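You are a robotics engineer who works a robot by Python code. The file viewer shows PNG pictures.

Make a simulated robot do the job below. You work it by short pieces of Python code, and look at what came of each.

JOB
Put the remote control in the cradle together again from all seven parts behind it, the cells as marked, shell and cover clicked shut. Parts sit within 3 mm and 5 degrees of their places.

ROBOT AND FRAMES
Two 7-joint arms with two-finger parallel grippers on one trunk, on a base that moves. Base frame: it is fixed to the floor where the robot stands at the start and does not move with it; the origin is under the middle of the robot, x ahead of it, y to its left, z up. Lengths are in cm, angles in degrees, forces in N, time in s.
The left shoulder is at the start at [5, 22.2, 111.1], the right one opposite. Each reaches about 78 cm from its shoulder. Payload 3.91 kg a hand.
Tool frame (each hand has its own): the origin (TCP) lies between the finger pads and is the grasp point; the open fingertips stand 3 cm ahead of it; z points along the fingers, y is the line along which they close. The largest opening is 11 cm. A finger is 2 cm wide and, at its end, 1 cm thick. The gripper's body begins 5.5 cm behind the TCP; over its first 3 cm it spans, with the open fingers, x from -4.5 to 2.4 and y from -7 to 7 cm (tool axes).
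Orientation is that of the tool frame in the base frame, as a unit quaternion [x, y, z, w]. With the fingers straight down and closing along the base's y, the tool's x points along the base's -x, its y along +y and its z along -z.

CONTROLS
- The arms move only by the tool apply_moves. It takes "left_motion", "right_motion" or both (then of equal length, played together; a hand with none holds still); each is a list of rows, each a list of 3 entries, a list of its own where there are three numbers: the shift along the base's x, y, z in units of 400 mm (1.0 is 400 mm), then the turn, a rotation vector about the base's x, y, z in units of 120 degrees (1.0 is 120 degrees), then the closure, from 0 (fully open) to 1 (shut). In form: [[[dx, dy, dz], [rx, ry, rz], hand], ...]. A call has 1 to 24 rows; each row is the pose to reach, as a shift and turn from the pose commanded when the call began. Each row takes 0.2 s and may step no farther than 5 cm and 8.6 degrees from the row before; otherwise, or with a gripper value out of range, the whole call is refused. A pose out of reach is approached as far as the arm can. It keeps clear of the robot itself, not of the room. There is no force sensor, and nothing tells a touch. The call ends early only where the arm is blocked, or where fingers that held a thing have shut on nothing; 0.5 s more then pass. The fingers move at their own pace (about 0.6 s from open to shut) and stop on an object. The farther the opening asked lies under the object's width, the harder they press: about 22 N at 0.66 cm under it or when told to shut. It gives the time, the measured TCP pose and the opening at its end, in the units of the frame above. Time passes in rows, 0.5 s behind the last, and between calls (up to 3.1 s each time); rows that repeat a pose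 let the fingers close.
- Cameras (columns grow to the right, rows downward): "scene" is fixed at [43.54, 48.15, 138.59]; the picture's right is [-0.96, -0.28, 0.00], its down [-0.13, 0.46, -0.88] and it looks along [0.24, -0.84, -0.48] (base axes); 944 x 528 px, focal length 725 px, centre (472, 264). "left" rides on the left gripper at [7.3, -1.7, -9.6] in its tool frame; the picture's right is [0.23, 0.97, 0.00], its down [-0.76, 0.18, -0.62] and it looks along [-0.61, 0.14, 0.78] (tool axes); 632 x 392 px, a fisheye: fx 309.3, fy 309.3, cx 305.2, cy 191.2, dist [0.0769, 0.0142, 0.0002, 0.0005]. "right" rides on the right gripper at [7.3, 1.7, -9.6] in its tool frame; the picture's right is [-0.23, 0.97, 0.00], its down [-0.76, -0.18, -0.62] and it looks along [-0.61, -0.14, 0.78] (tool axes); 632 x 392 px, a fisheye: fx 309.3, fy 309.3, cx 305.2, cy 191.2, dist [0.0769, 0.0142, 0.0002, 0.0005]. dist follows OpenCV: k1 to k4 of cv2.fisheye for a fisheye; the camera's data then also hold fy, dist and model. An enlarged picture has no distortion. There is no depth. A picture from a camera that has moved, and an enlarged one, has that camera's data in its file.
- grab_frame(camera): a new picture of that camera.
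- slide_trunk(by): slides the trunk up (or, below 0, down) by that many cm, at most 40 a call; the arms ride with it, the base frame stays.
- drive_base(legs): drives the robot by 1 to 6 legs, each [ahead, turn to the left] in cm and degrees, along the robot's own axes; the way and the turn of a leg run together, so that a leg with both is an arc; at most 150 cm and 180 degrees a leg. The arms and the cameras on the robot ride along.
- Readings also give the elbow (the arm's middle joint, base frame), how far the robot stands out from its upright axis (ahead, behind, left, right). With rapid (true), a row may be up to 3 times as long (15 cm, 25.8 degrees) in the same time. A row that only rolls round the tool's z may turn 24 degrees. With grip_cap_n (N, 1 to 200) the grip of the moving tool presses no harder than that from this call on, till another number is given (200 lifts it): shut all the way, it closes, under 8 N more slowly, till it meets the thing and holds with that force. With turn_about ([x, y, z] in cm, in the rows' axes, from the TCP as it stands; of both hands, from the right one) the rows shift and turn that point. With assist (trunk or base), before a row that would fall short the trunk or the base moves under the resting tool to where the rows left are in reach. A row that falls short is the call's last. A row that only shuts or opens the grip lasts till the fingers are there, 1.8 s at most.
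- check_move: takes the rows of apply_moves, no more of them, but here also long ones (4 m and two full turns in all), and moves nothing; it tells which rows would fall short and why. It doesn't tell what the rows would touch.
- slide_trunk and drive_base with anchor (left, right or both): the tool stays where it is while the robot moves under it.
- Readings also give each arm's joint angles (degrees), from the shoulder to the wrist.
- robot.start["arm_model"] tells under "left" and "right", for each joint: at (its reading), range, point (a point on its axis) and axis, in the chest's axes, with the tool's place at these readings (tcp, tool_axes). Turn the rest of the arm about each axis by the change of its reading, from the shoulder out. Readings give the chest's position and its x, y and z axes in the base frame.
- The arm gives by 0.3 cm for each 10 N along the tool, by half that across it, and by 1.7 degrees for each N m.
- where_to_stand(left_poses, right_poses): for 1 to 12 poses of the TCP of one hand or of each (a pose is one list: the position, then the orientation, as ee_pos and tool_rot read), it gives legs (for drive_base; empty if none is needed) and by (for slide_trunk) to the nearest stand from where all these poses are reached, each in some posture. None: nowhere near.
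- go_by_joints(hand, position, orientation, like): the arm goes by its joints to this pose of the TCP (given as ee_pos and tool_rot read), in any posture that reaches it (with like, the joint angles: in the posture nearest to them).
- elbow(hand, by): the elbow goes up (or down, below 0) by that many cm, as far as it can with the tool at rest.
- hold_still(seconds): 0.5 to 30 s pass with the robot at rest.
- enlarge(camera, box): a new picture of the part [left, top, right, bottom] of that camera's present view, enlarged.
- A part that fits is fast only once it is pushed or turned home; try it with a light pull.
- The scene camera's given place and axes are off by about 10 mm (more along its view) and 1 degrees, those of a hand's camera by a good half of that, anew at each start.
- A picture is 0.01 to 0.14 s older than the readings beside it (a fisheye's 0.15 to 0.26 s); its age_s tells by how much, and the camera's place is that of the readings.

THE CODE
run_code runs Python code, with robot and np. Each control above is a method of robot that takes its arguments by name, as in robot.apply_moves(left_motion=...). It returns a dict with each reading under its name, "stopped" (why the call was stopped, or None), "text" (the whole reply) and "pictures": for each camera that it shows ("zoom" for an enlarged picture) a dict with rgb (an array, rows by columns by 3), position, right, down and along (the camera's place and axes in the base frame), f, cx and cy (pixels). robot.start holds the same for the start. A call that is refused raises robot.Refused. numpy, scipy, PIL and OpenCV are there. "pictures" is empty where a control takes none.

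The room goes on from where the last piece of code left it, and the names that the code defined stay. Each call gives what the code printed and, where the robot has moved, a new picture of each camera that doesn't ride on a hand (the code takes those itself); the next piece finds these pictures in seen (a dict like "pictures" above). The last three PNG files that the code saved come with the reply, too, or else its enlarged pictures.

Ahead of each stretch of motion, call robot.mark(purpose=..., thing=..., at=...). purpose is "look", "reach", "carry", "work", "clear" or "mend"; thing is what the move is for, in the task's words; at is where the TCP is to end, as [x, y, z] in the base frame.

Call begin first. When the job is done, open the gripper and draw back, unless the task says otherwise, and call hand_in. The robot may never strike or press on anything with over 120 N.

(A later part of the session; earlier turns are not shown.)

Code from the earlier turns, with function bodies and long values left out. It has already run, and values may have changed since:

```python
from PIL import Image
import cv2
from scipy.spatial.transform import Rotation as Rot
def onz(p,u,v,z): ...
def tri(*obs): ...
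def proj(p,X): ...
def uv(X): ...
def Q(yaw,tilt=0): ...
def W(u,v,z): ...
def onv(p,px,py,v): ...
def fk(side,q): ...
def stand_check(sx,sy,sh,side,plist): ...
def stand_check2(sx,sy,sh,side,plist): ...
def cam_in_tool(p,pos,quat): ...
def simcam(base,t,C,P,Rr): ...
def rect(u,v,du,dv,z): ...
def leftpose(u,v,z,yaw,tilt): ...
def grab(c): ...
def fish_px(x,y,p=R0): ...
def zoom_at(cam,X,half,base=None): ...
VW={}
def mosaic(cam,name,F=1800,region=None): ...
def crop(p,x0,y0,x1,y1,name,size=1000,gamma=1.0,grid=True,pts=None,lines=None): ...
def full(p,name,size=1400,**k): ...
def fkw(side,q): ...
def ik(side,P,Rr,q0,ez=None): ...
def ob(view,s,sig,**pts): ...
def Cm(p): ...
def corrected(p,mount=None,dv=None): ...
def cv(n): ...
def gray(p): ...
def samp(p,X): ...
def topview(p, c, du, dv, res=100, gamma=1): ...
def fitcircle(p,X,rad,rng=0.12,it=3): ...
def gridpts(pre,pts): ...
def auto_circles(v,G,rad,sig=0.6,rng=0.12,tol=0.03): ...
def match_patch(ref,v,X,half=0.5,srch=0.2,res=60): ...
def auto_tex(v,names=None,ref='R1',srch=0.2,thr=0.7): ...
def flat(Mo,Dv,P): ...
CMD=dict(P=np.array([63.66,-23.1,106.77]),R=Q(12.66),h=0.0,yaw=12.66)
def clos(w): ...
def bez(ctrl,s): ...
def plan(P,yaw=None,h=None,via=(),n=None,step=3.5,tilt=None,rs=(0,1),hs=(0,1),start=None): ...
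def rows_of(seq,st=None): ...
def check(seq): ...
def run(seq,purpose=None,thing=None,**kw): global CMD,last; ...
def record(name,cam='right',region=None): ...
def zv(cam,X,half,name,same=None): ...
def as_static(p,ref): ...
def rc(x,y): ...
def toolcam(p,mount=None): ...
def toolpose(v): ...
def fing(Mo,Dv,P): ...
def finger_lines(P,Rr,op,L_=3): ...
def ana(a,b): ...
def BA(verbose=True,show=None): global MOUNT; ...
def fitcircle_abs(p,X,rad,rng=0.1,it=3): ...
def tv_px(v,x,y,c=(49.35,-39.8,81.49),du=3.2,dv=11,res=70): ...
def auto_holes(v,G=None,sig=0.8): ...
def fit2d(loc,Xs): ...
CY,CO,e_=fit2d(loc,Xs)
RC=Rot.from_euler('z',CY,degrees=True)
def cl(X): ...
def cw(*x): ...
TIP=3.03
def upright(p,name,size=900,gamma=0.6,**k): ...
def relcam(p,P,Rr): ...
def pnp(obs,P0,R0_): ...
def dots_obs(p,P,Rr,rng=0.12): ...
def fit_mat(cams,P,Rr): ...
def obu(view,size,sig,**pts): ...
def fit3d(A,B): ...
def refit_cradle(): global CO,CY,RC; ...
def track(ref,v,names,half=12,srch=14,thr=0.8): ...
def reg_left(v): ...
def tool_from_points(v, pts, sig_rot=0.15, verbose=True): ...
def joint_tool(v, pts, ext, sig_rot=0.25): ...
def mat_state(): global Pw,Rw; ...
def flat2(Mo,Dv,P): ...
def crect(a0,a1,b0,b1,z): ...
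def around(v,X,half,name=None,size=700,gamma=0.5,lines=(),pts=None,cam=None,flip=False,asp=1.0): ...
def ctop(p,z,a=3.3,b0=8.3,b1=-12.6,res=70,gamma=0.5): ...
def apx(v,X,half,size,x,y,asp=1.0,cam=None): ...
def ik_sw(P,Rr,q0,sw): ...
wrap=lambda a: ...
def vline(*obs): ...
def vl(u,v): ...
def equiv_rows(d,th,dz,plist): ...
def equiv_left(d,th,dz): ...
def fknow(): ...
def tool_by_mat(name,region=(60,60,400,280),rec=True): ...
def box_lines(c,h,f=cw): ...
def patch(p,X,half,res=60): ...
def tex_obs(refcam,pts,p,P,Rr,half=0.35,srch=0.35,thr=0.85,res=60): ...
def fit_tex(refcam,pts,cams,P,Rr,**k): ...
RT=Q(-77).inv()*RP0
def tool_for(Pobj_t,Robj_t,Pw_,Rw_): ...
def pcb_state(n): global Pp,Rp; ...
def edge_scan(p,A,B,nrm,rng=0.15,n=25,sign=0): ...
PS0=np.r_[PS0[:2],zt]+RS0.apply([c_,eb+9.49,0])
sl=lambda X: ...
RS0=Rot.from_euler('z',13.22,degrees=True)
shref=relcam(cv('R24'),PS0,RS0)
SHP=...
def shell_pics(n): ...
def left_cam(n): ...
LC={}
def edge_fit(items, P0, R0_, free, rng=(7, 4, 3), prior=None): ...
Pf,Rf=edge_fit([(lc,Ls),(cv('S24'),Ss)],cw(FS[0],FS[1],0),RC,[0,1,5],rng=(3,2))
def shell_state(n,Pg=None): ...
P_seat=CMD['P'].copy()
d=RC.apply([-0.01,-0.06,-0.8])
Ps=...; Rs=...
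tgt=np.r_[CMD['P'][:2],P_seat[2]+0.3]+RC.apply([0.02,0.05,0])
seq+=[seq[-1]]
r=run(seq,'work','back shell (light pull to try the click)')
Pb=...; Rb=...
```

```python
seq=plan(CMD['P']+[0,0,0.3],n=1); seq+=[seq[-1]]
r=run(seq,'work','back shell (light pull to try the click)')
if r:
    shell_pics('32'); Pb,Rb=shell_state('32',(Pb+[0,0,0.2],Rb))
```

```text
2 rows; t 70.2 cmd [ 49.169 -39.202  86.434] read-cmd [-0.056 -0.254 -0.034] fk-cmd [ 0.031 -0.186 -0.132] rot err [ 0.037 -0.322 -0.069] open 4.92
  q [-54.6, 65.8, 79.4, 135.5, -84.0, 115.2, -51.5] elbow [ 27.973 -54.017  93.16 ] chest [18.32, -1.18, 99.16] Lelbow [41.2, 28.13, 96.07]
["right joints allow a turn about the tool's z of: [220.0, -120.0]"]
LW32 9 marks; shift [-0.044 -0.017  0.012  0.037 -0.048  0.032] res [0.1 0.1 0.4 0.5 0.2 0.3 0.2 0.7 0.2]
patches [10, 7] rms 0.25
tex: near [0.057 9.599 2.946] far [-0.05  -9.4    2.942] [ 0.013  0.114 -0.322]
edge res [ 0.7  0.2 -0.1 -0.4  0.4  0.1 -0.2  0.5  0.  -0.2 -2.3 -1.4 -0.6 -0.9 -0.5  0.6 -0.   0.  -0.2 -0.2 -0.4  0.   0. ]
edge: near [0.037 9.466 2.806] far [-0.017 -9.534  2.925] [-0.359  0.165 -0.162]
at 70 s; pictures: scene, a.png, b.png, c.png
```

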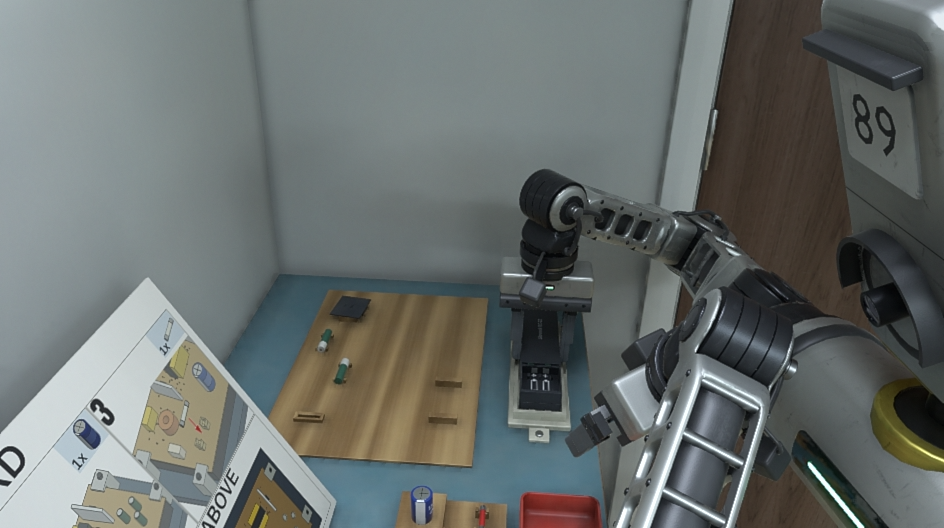

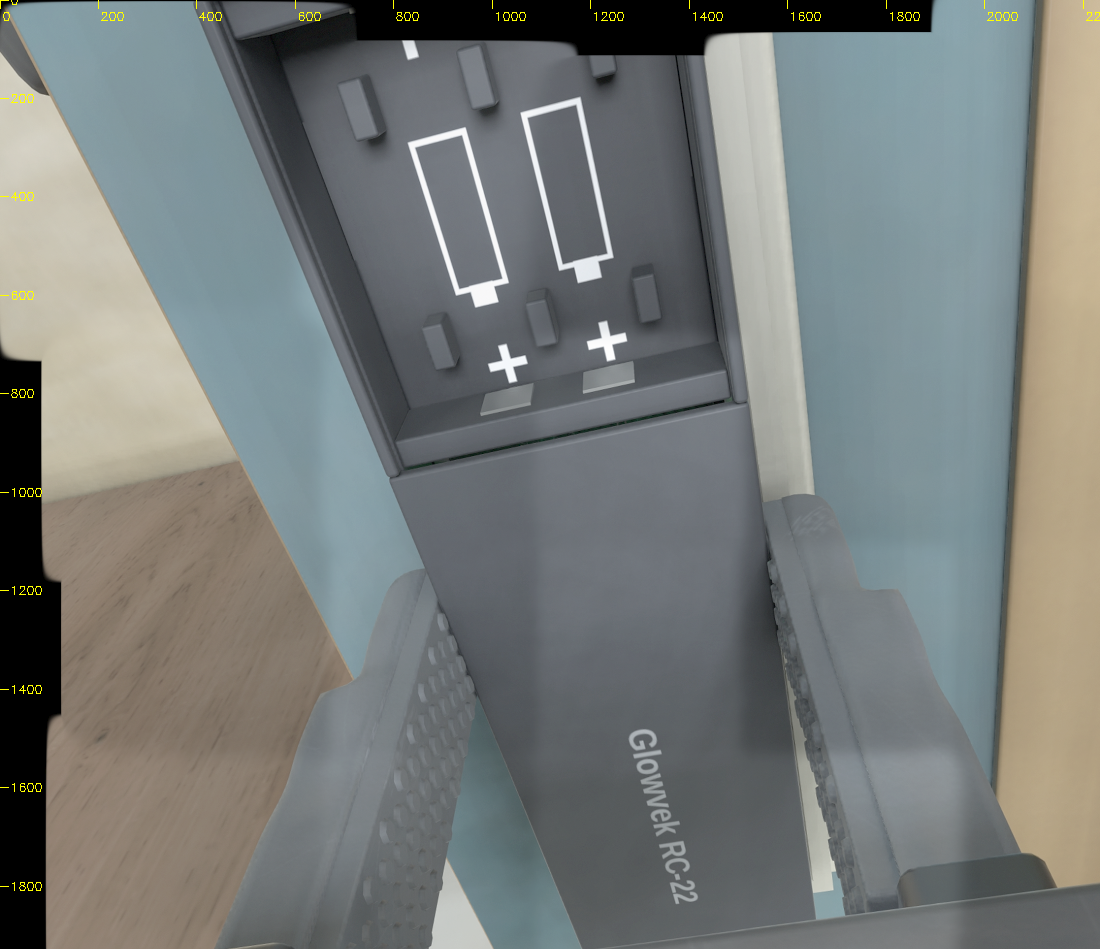

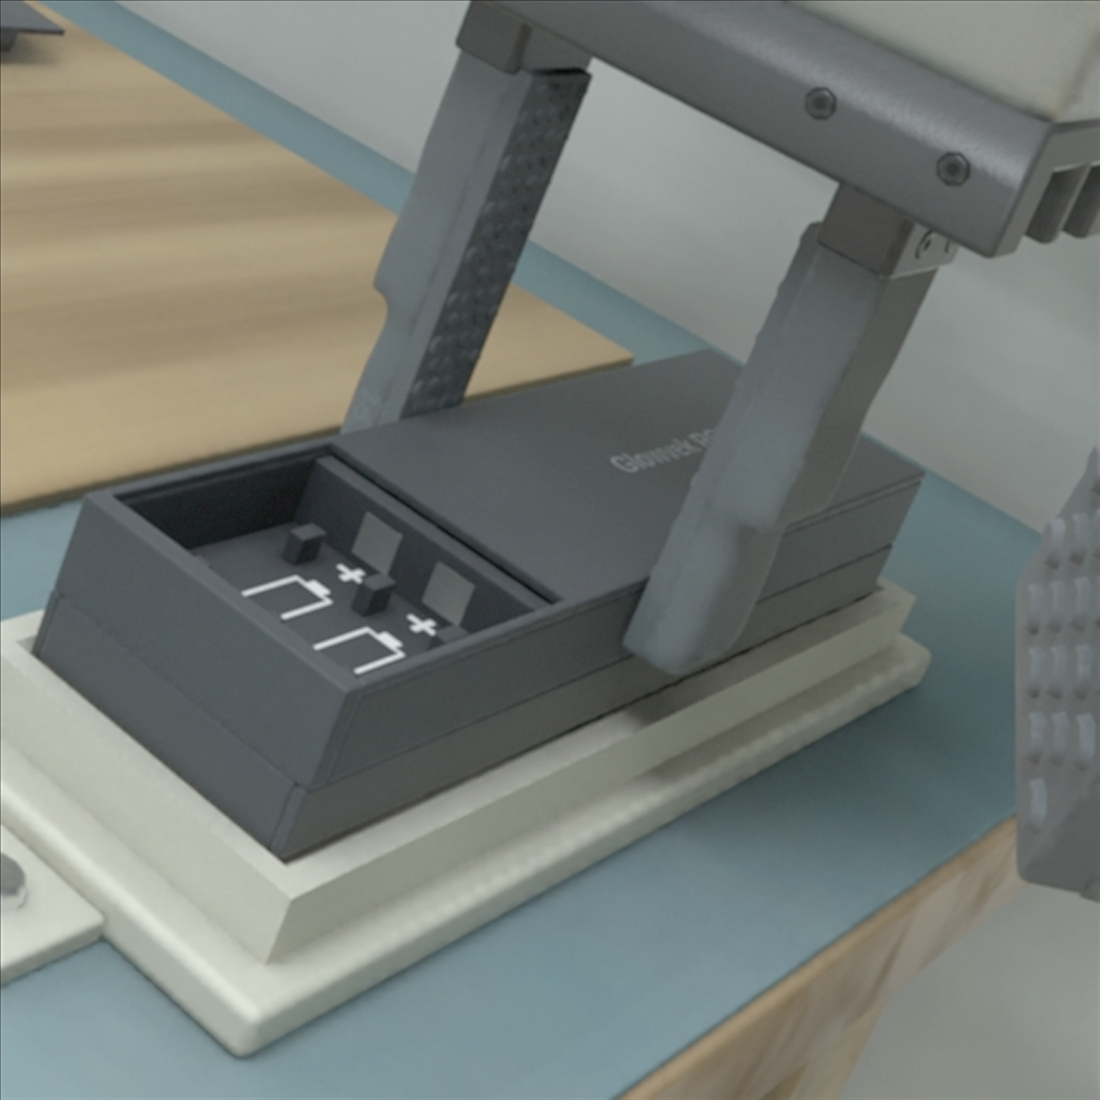

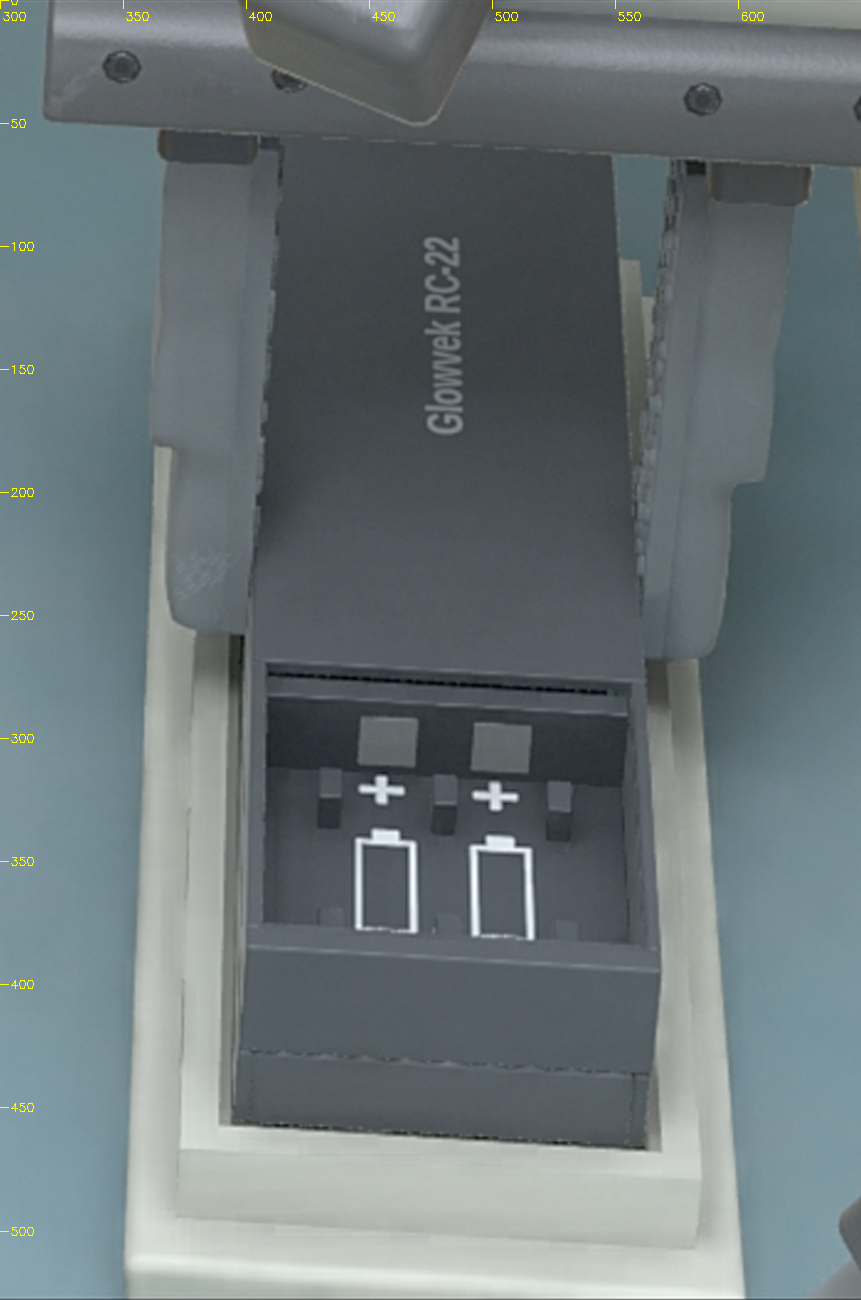

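```python
seq=plan(CMD['P']+RC.apply([0,-0.03,-0.68]),yaw=CMD['yaw']+0.12,n=3,rs=(0,0.3)); seq+=[seq[-1]]
r=run(seq,'carry','remote control, back into the cradle')
shell_pics('33'); Pb,Rb=shell_state('33',(Pb-[0,0,0.43],Rb))
def otop(p,z,a0,a1,b0,b1,res=140,gamma=0.5,grid=0.5):
    bs=np.arange(b0,b1,-1/res); as_=np.arange(a0,a1,-1/res)
    X=np.stack(np.broadcast_arrays(as_[:,None],bs[None,:],z),-1).reshape(-1,3); px=proj(p,X).reshape(len(as_),len(bs),2).astype(np.float32)
    return (255*(cv2.remap(p['rgb'],px[...,0],px[...,1],cv2.INTER_CUBIC)/255.)**gamma).astype(np.uint8)
cams=[relcam(cv('R18'),PS0,RS0),relcam(cv('R1'),PS0,RS0)]
ims=[np.hstack([otop(c,z,2.6,-2.6,9.6,3.4,120) for c in cams]) for z in(-0.95,-0.2)]; Image.fromarray(np.vstack(ims)).save('a.png')
XA,XB=W(79,-44,80.8),W(75,-37.2,80.8)
ims=[np.hstack([around(v,X,2.7,size=520,gamma=0.8) for v in['R24','R1','S2']]) for X in(XB,XA)]; Image.fromarray(np.vstack(ims)).save('c.png')
```

```text
4 rows; t 71.0 cmd [ 49.169 -39.232  85.754] read-cmd [ 0.011 -0.106  0.496] fk-cmd [ 0.079 -0.174  0.263] rot err [ 0.288 -0.374 -0.189] open 4.92
  q [-54.6, 65.3, 78.9, 135.6, -84.6, 114.6, -51.9] elbow [ 27.883 -54.243  92.74 ] chest [18.28, -1.17, 99.17] Lelbow [41.2, 28.13, 96.07]
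["right joints allow a turn about the tool's z of: [220.0, -120.0]"]
LW33 10 marks; shift [-0.031 -0.001  0.026  0.033 -0.01  -0.033] res [0.3 0.3 0.2 0.2 0.2 0.6 1.  0.7 0.6 0.2]
patches [8] rms 0.1
tex: near [ 0.097 10.071  3.298] far [ 0.019 -8.924  2.847] [ 1.361  0.021 -0.234]
edge res [ 2.8 -1.2  0.6  1.8 -0.2  0.2  0.   0.6  0.1 -0.3 -0.2  0.3 -1.  -1.4  1.  -3.7 -3.9  1.6 -0.3 -0.  -0.1  0.1 -0. ]
edge: near [ 0.113 10.01   3.199] far [ 0.063 -8.986  2.809] [ 1.177  0.026 -0.153]
at 71 s; pictures: scene, b.png, a.png, c.png
```

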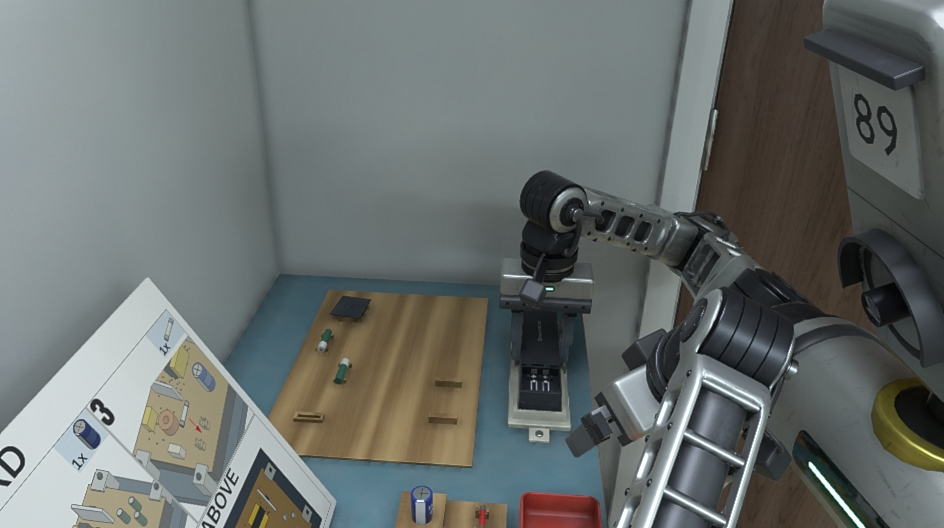

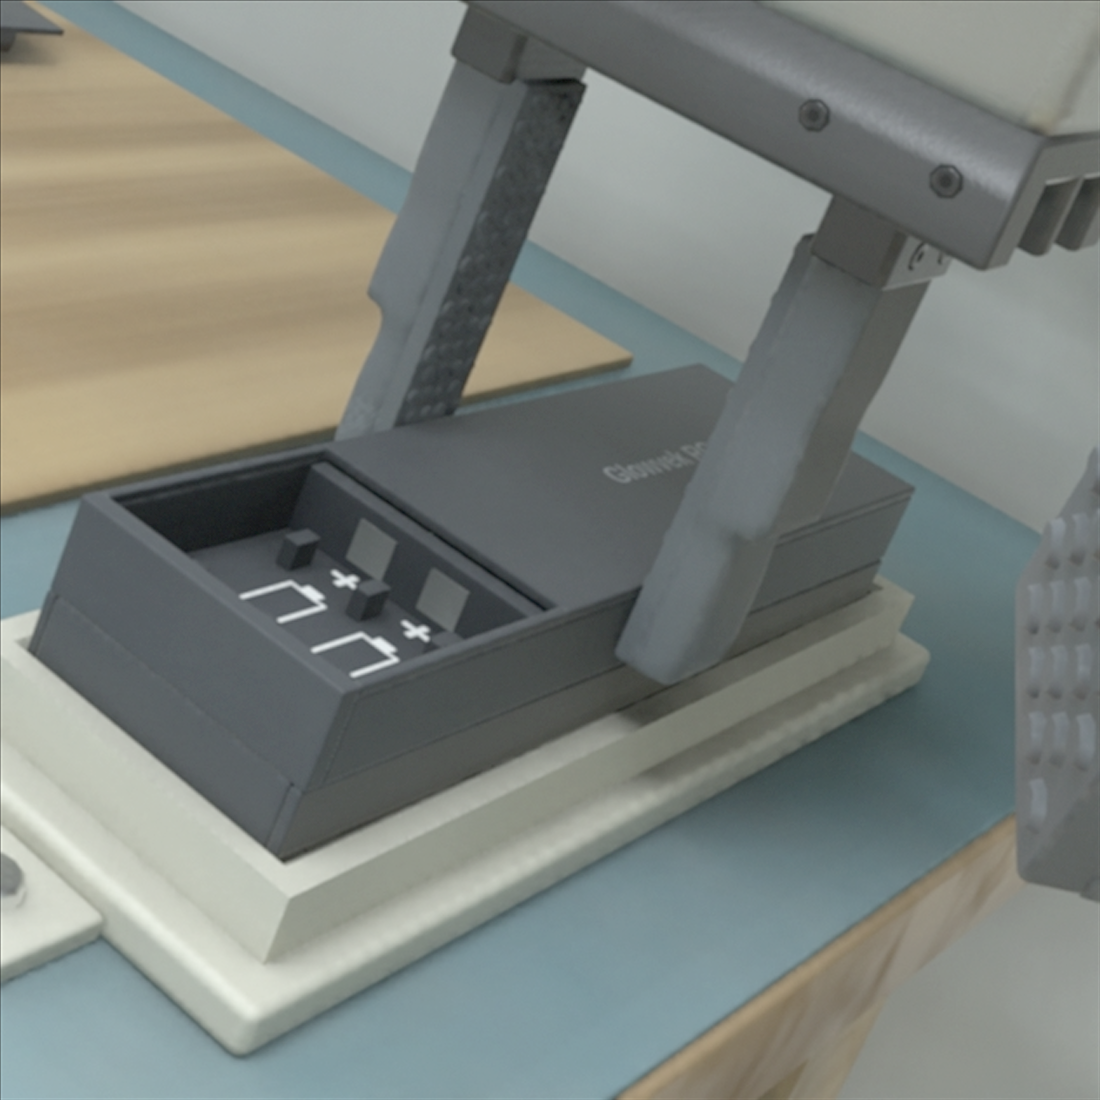

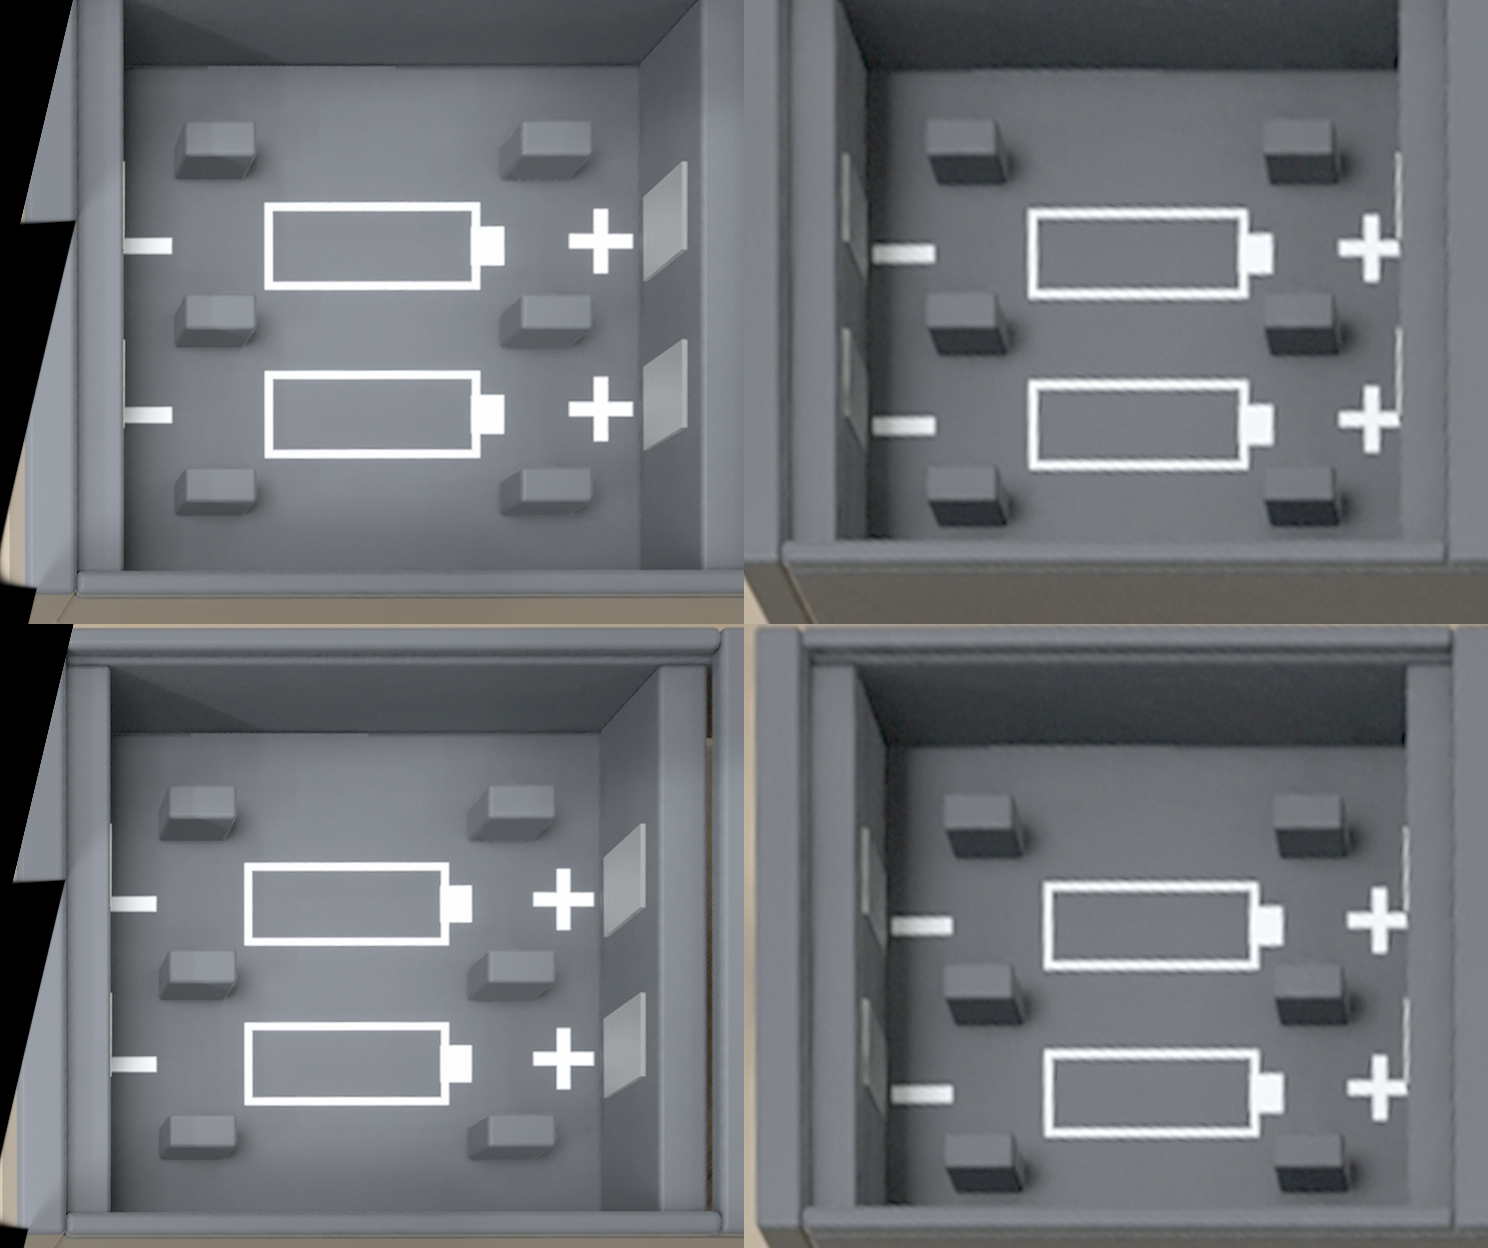

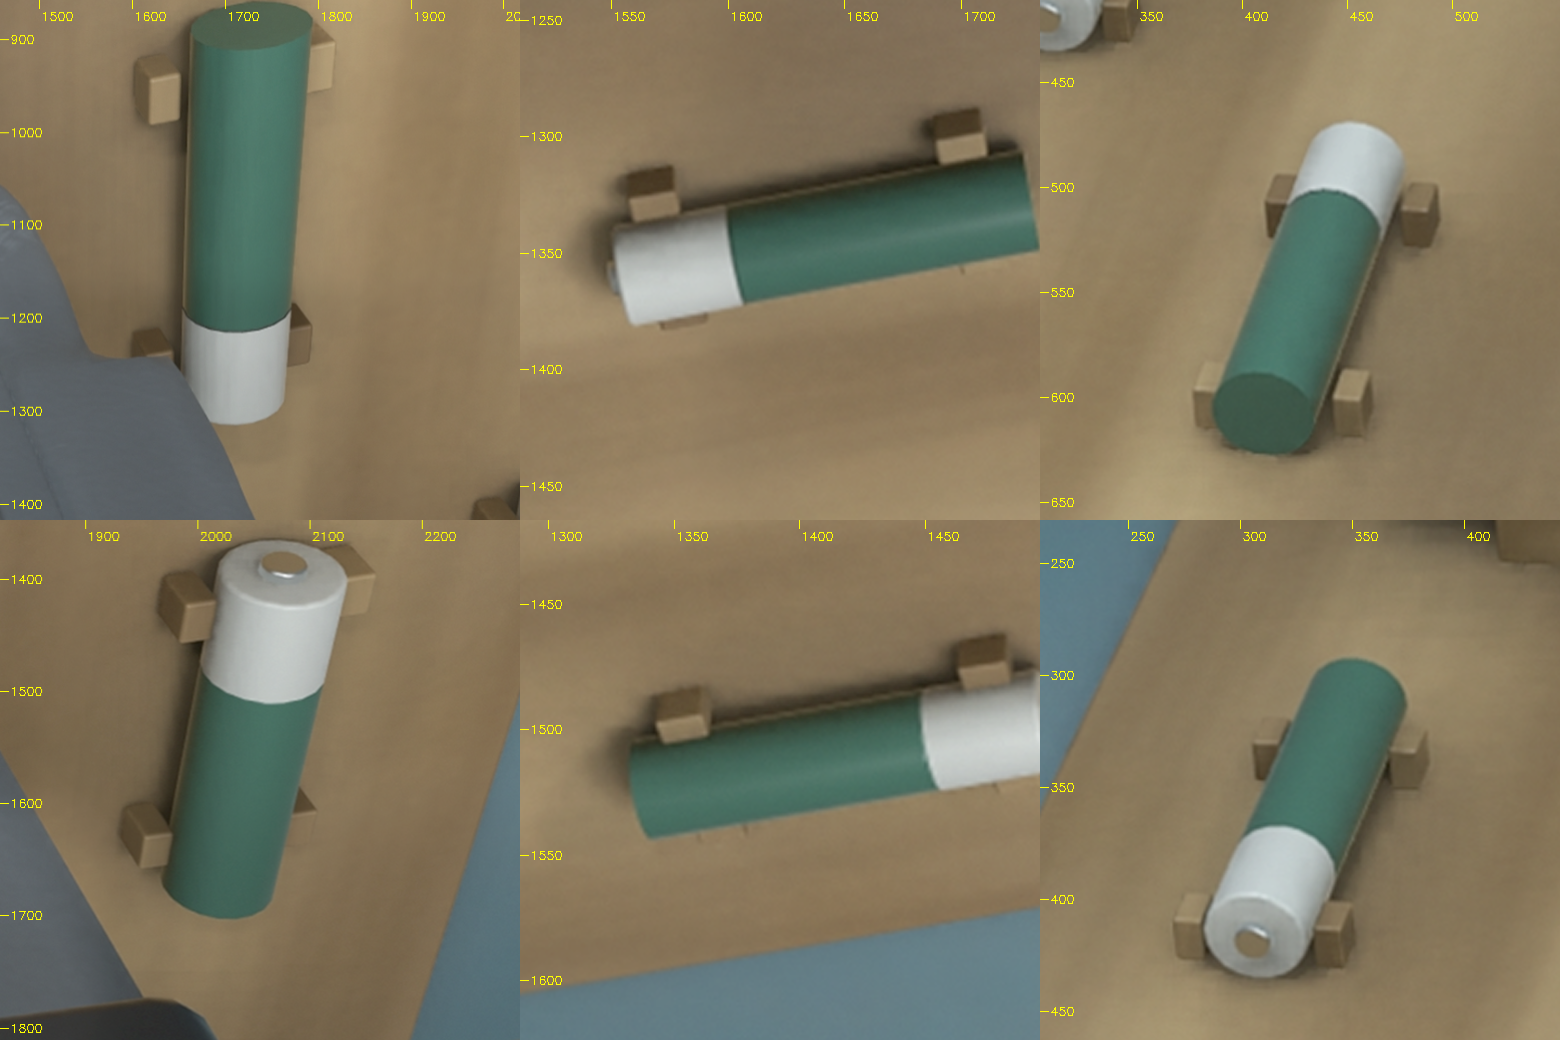

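```python
Pb,Rb=shell_state('33',(Pf+Rf.apply([0.03,0.08,2.72]),Rf*Rot.from_rotvec([1.3,0,-0.2],degrees=True)))
print('bottom corners',[cl(Pb+Rb.apply([a,b,-2.7])) for a,b in[(2.5,9.5),(-2.5,9.5),(2.5,-9.5),(-2.5,-9.5)]])
Ps,Rs=fit_tex(shref,SHP,[toolcam(VW['R33'])],Ps,Rs,thr=0.75); print(Ps,(Rs*RT.inv()).as_rotvec(degrees=True))
p=zv('scene',cw(0,7,1),44,'S33b','S2'); pk_=[crect(-2.6,2.6,7.35,-11.85,0.3)]
a_=around('S33b',cw(0,7.3,0.5),3.6,size=1300,gamma=0.6,asp=0.4,lines=pk_); b_=around('S2',cw(0,7.3,0.5),3.6,size=1300,gamma=0.6,asp=0.4,lines=pk_)
Image.fromarray(np.vstack([a_,b_])).save('a.png')
p=zv('left',cw(0,7,0.5),40,'L33b'); upright(p,'b.png',1200,lines=[proj(dict(p,**LC['33']),pk_[0])]);
```

```text
patches [10, 7] rms 0.07
tex: near [0.073 9.586 2.893] far [-0.015 -9.411  2.548] [ 1.04  -0.043 -0.266]
edge res [ 0.4  0.1 -0.2 -0.5  0.7  0.4 -2.   0.8  0.2 -0.2 -2.7 -0.3 -0.9 -1.1  0.2 -0.1 -0.1 -0.  -0.1  0.1 -0.1 -0.2 -0.4]
edge: near [0.052 9.43  2.79 ] far [ 0.033 -9.568  2.471] [ 0.962 -0.013 -0.057]
bottom corners [array([2.532, 7.389, 0.195]), array([-2.468,  7.399,  0.192]), array([  2.494, -11.608,  -0.149]), array([ -2.506, -11.598,  -0.153])]
patches [11] rms 0.2
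[-0.593 -0.007  1.82 ] [0.252 0.775 0.224]
at 71 s; pictures: a.png, b.png
```

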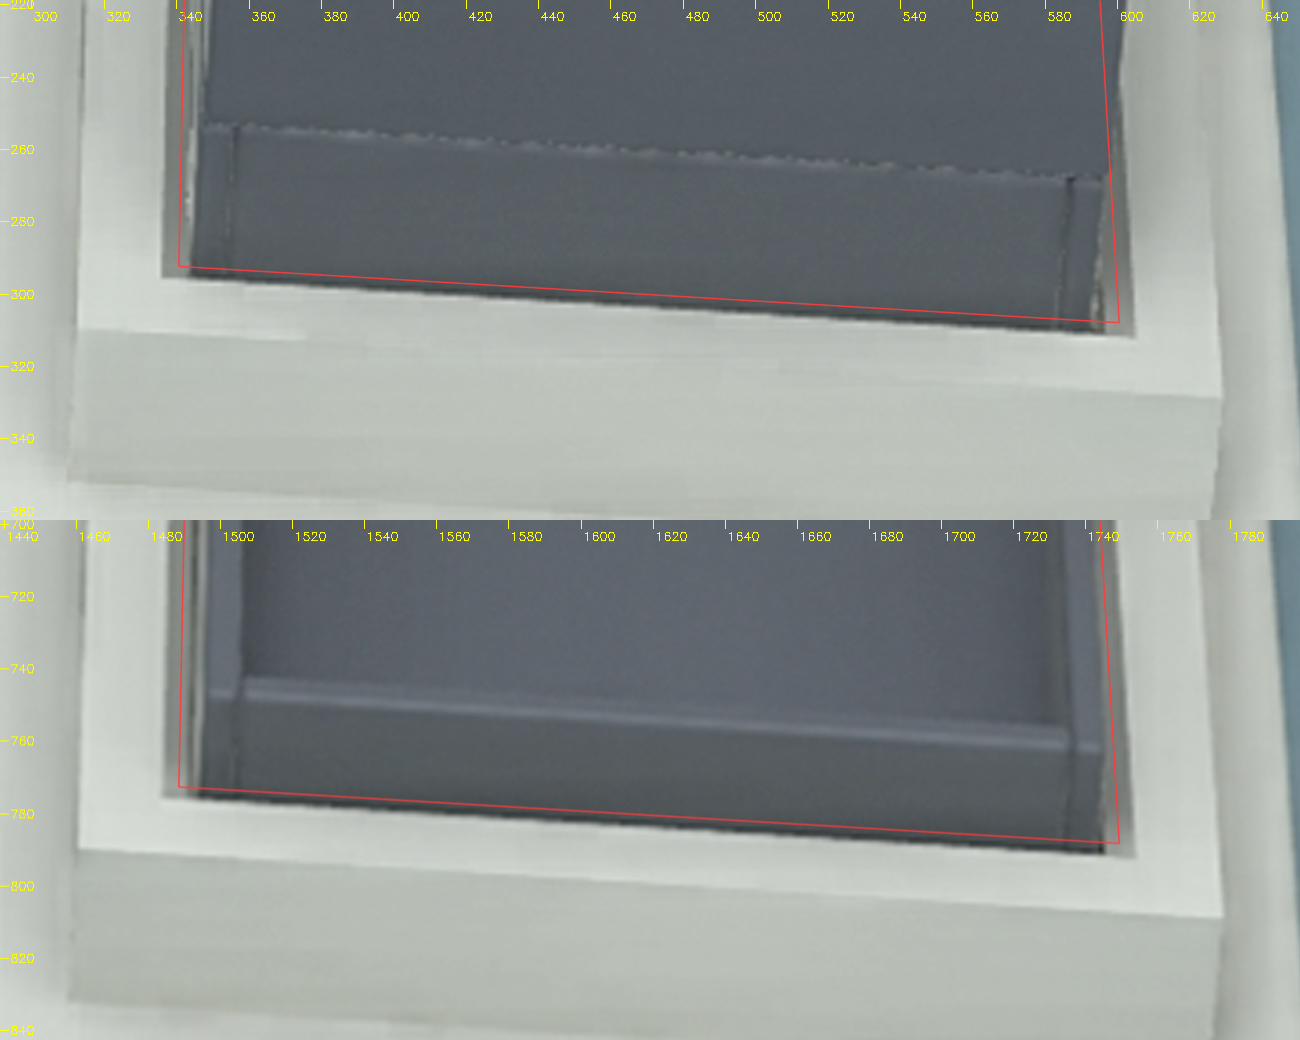

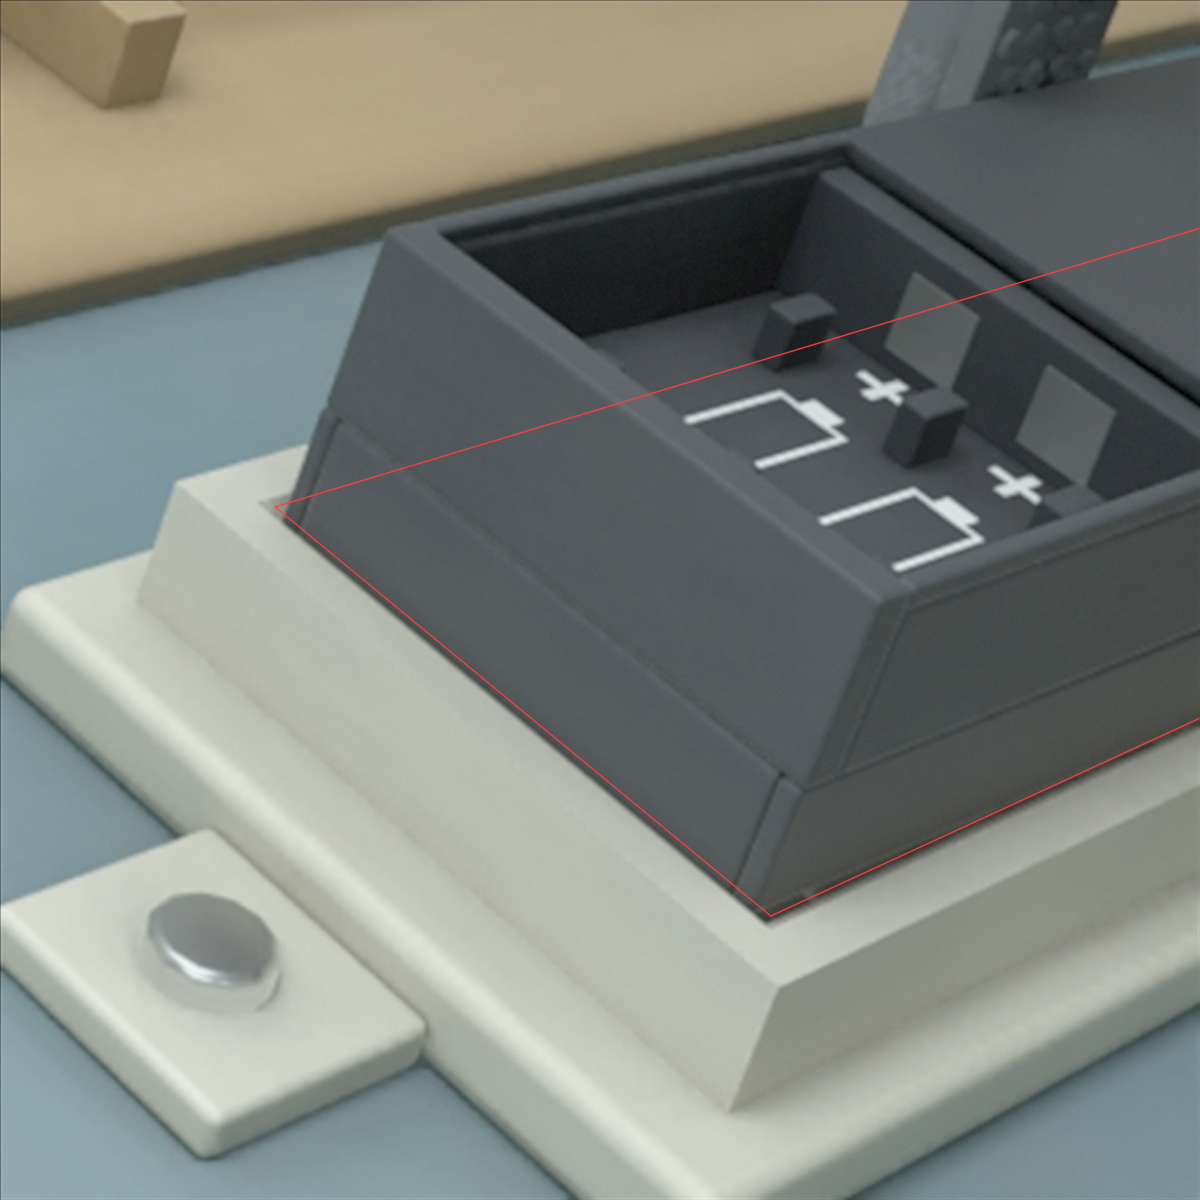

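```python
seq=plan(CMD['P']+RC.apply([-0.03,-0.17,-0.05]),yaw=CMD['yaw']+0.1,n=2); seq+=[seq[-1],dict(seq[-1],h=clos(6.0))]
r=run(seq,'mend','remote control, back into the cradle')
shell_pics('34'); Pb,Rb=shell_state('34',(Pf+Rf.apply([0.0,0.03,2.52]),Rf))
```

```text
4 rows; t 72.1 cmd [ 49.141 -39.403  85.704] read-cmd [-0.005 -0.182  0.066] fk-cmd [ 0.051 -0.162  0.082] rot err [-0.033 -0.412  0.123] open 6.04
  q [-54.8, 65.0, 78.6, 135.8, -85.4, 114.6, -52.6] elbow [ 27.481 -54.113  92.91 ] chest [18.32, -1.18, 99.15] Lelbow [41.2, 28.13, 96.07]
["right joints allow a turn about the tool's z of: [220.0, -120.0]"]
LW34 10 marks; shift [-0.008  0.002  0.019  0.041  0.018 -0.001] res [0.4 0.1 0.1 0.8 0.2 0.2 1.1 1.1 0.8 0.1]
patches [10, 10] rms 0.08
tex: near [-0.028  9.521  2.544] far [ 0.009 -9.478  2.536] [ 0.024 -0.197  0.112]
edge res [ 0.4  0.4 -1.8 -1.8 -0.7  0.1  0.1 -0.3 -0.  -0.2  0.8  0.1  0.4  0.1 -0.3  0.1  0.2  0.3 -0.3 -0.1 -0.1  0.4  0.2]
edge: near [-0.028  9.494  2.495] far [ 0.027 -9.506  2.5  ] [-0.014 -0.225  0.167]
at 72 s; pictures: scene, a.png, b.png, c.png
```

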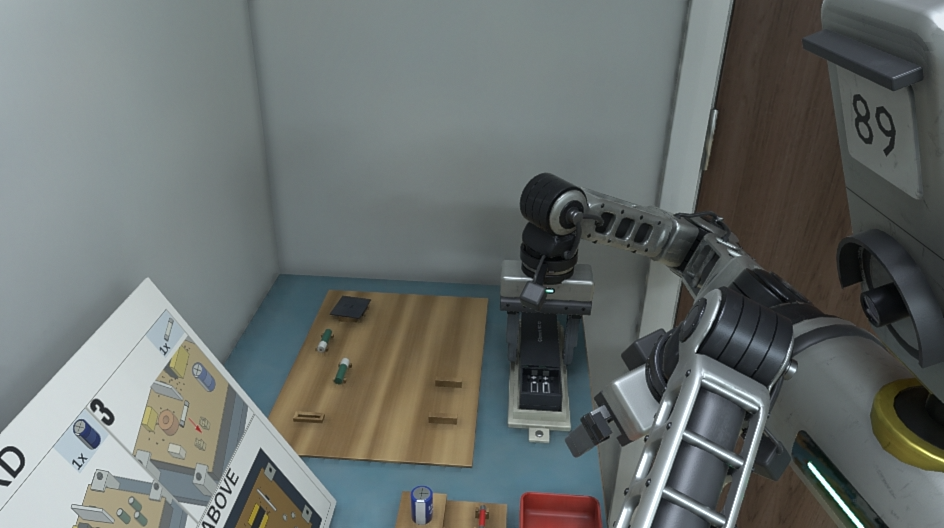

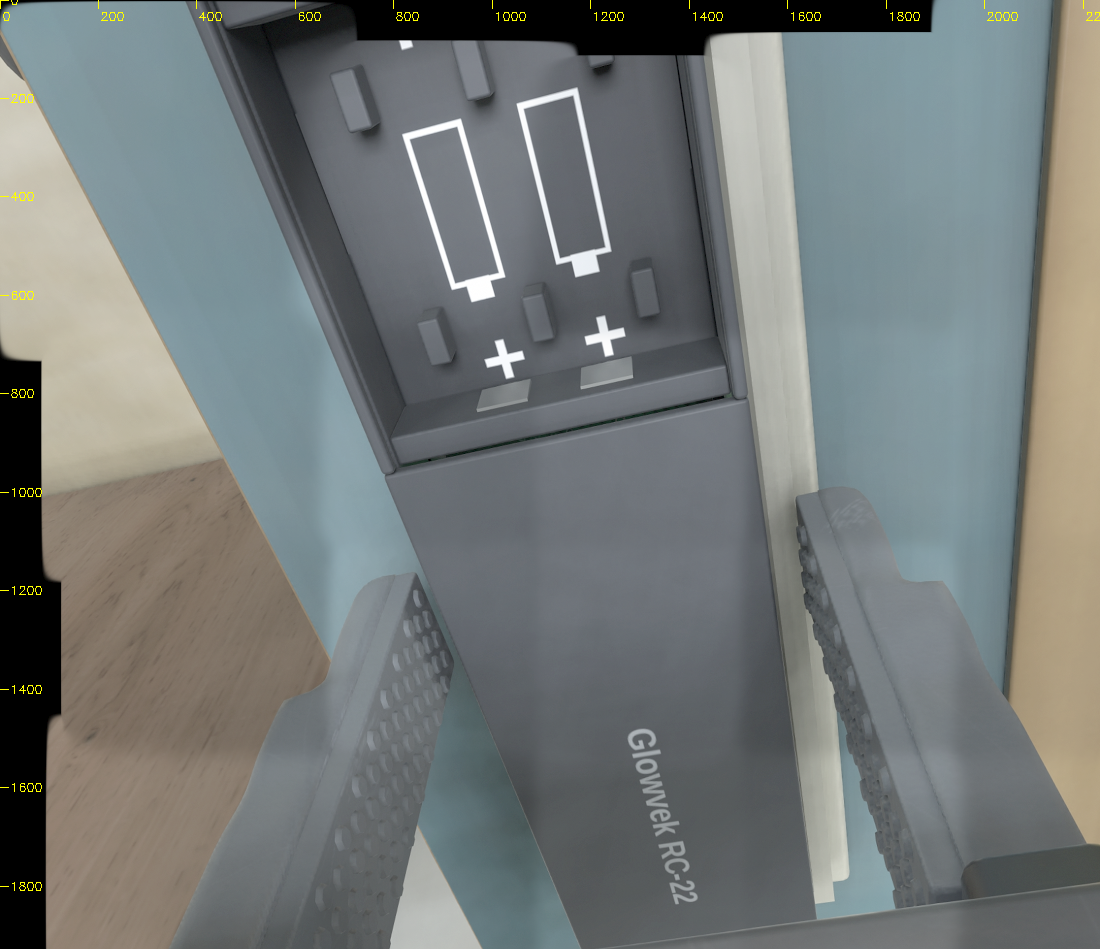

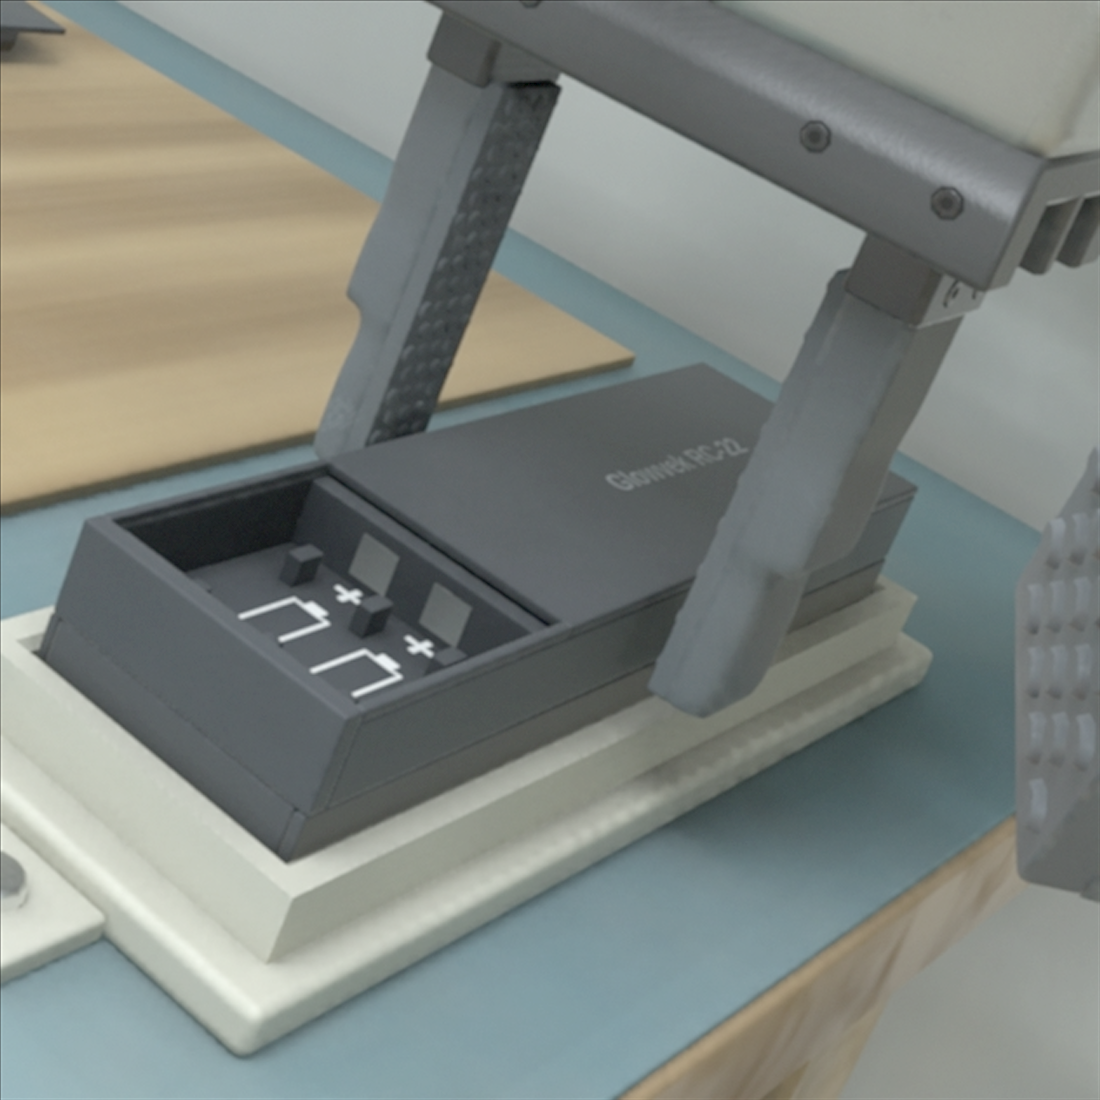

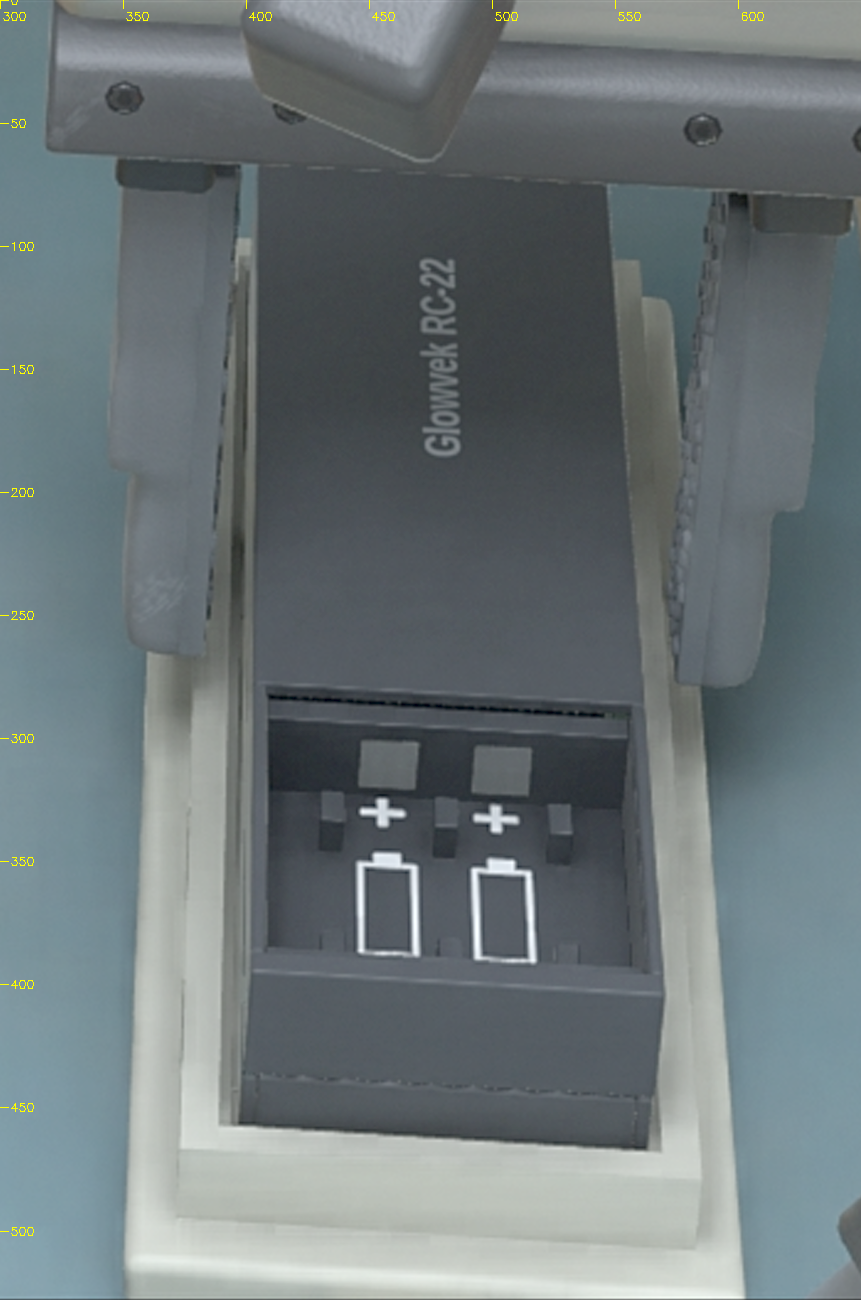

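```python
PB,RB=Pf+Rf.apply([-0.005,0.01,2.52]),Rf*Rot.from_euler('z',0.12,degrees=True)
eB,e=tri((cv('R24'),)+apx('R24',XB,2.7,520,251,25),(cv('S2'),)+apx('S2',XB,2.7,520,223,413)); print(uv(eB),e)
eA,e=tri((cv('R24'),)+apx('R24',XA,2.7,520,283,52),(cv('S2'),)+apx('S2',XA,2.7,520,219,416)); print(uv(eA),e)
Vb=RC.apply([0,1,0]); cB=eB-2.2*Vb; cA=eA-2.15*Vb
OFF=W(-0.12,-0.15,0.0)
tgt=cB+[0,0,TIP+1.7]-OFF
seq=[dict(CMD,P=CMD['P']+[0,0,1.0])]
seq+=plan(tgt,yaw=CY-90,h=clos(2.4),via=[CMD['P']+[0,0,5.5],tgt+[0,0,4]],step=3.8,hs=(0.3,0.8),start=seq[-1])
r=run(seq,'reach','first cell')
if r:
    last=robot.hold_still(seconds=0.5)
    m=record('R35',region=(200,60,410,280)); full(m,'a.png',1100,gamma=0.7)
    p=zv('scene',cB,44,'S35','S2'); around('S35',cB+[0,0,1],3.5,'b.png',900,0.7)
```

```text
[ 74.726 -34.531  80.9  ] [0.007 0.007]
[ 78.628 -41.     80.984] [0.007 0.007]
11 rows; t 74.8 cmd [ 74.868 -36.581  85.63 ] read-cmd [-0.085 -0.032 -0.15 ] fk-cmd [-0.053 -0.046 -0.189] rot err [-0.071 -0.09   0.272] open 2.45
  q [-52.6, 118.4, 44.8, 77.9, -71.3, 83.0, -67.3] elbow [ 47.75  -46.027 107.14 ] chest [18.31, -1.18, 99.11] Lelbow [41.3, 28.05, 96.14]
["right joints allow a turn about the tool's z of: [260.0, -100.0]"]
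at 75 s; pictures: scene, a.png, b.png
```

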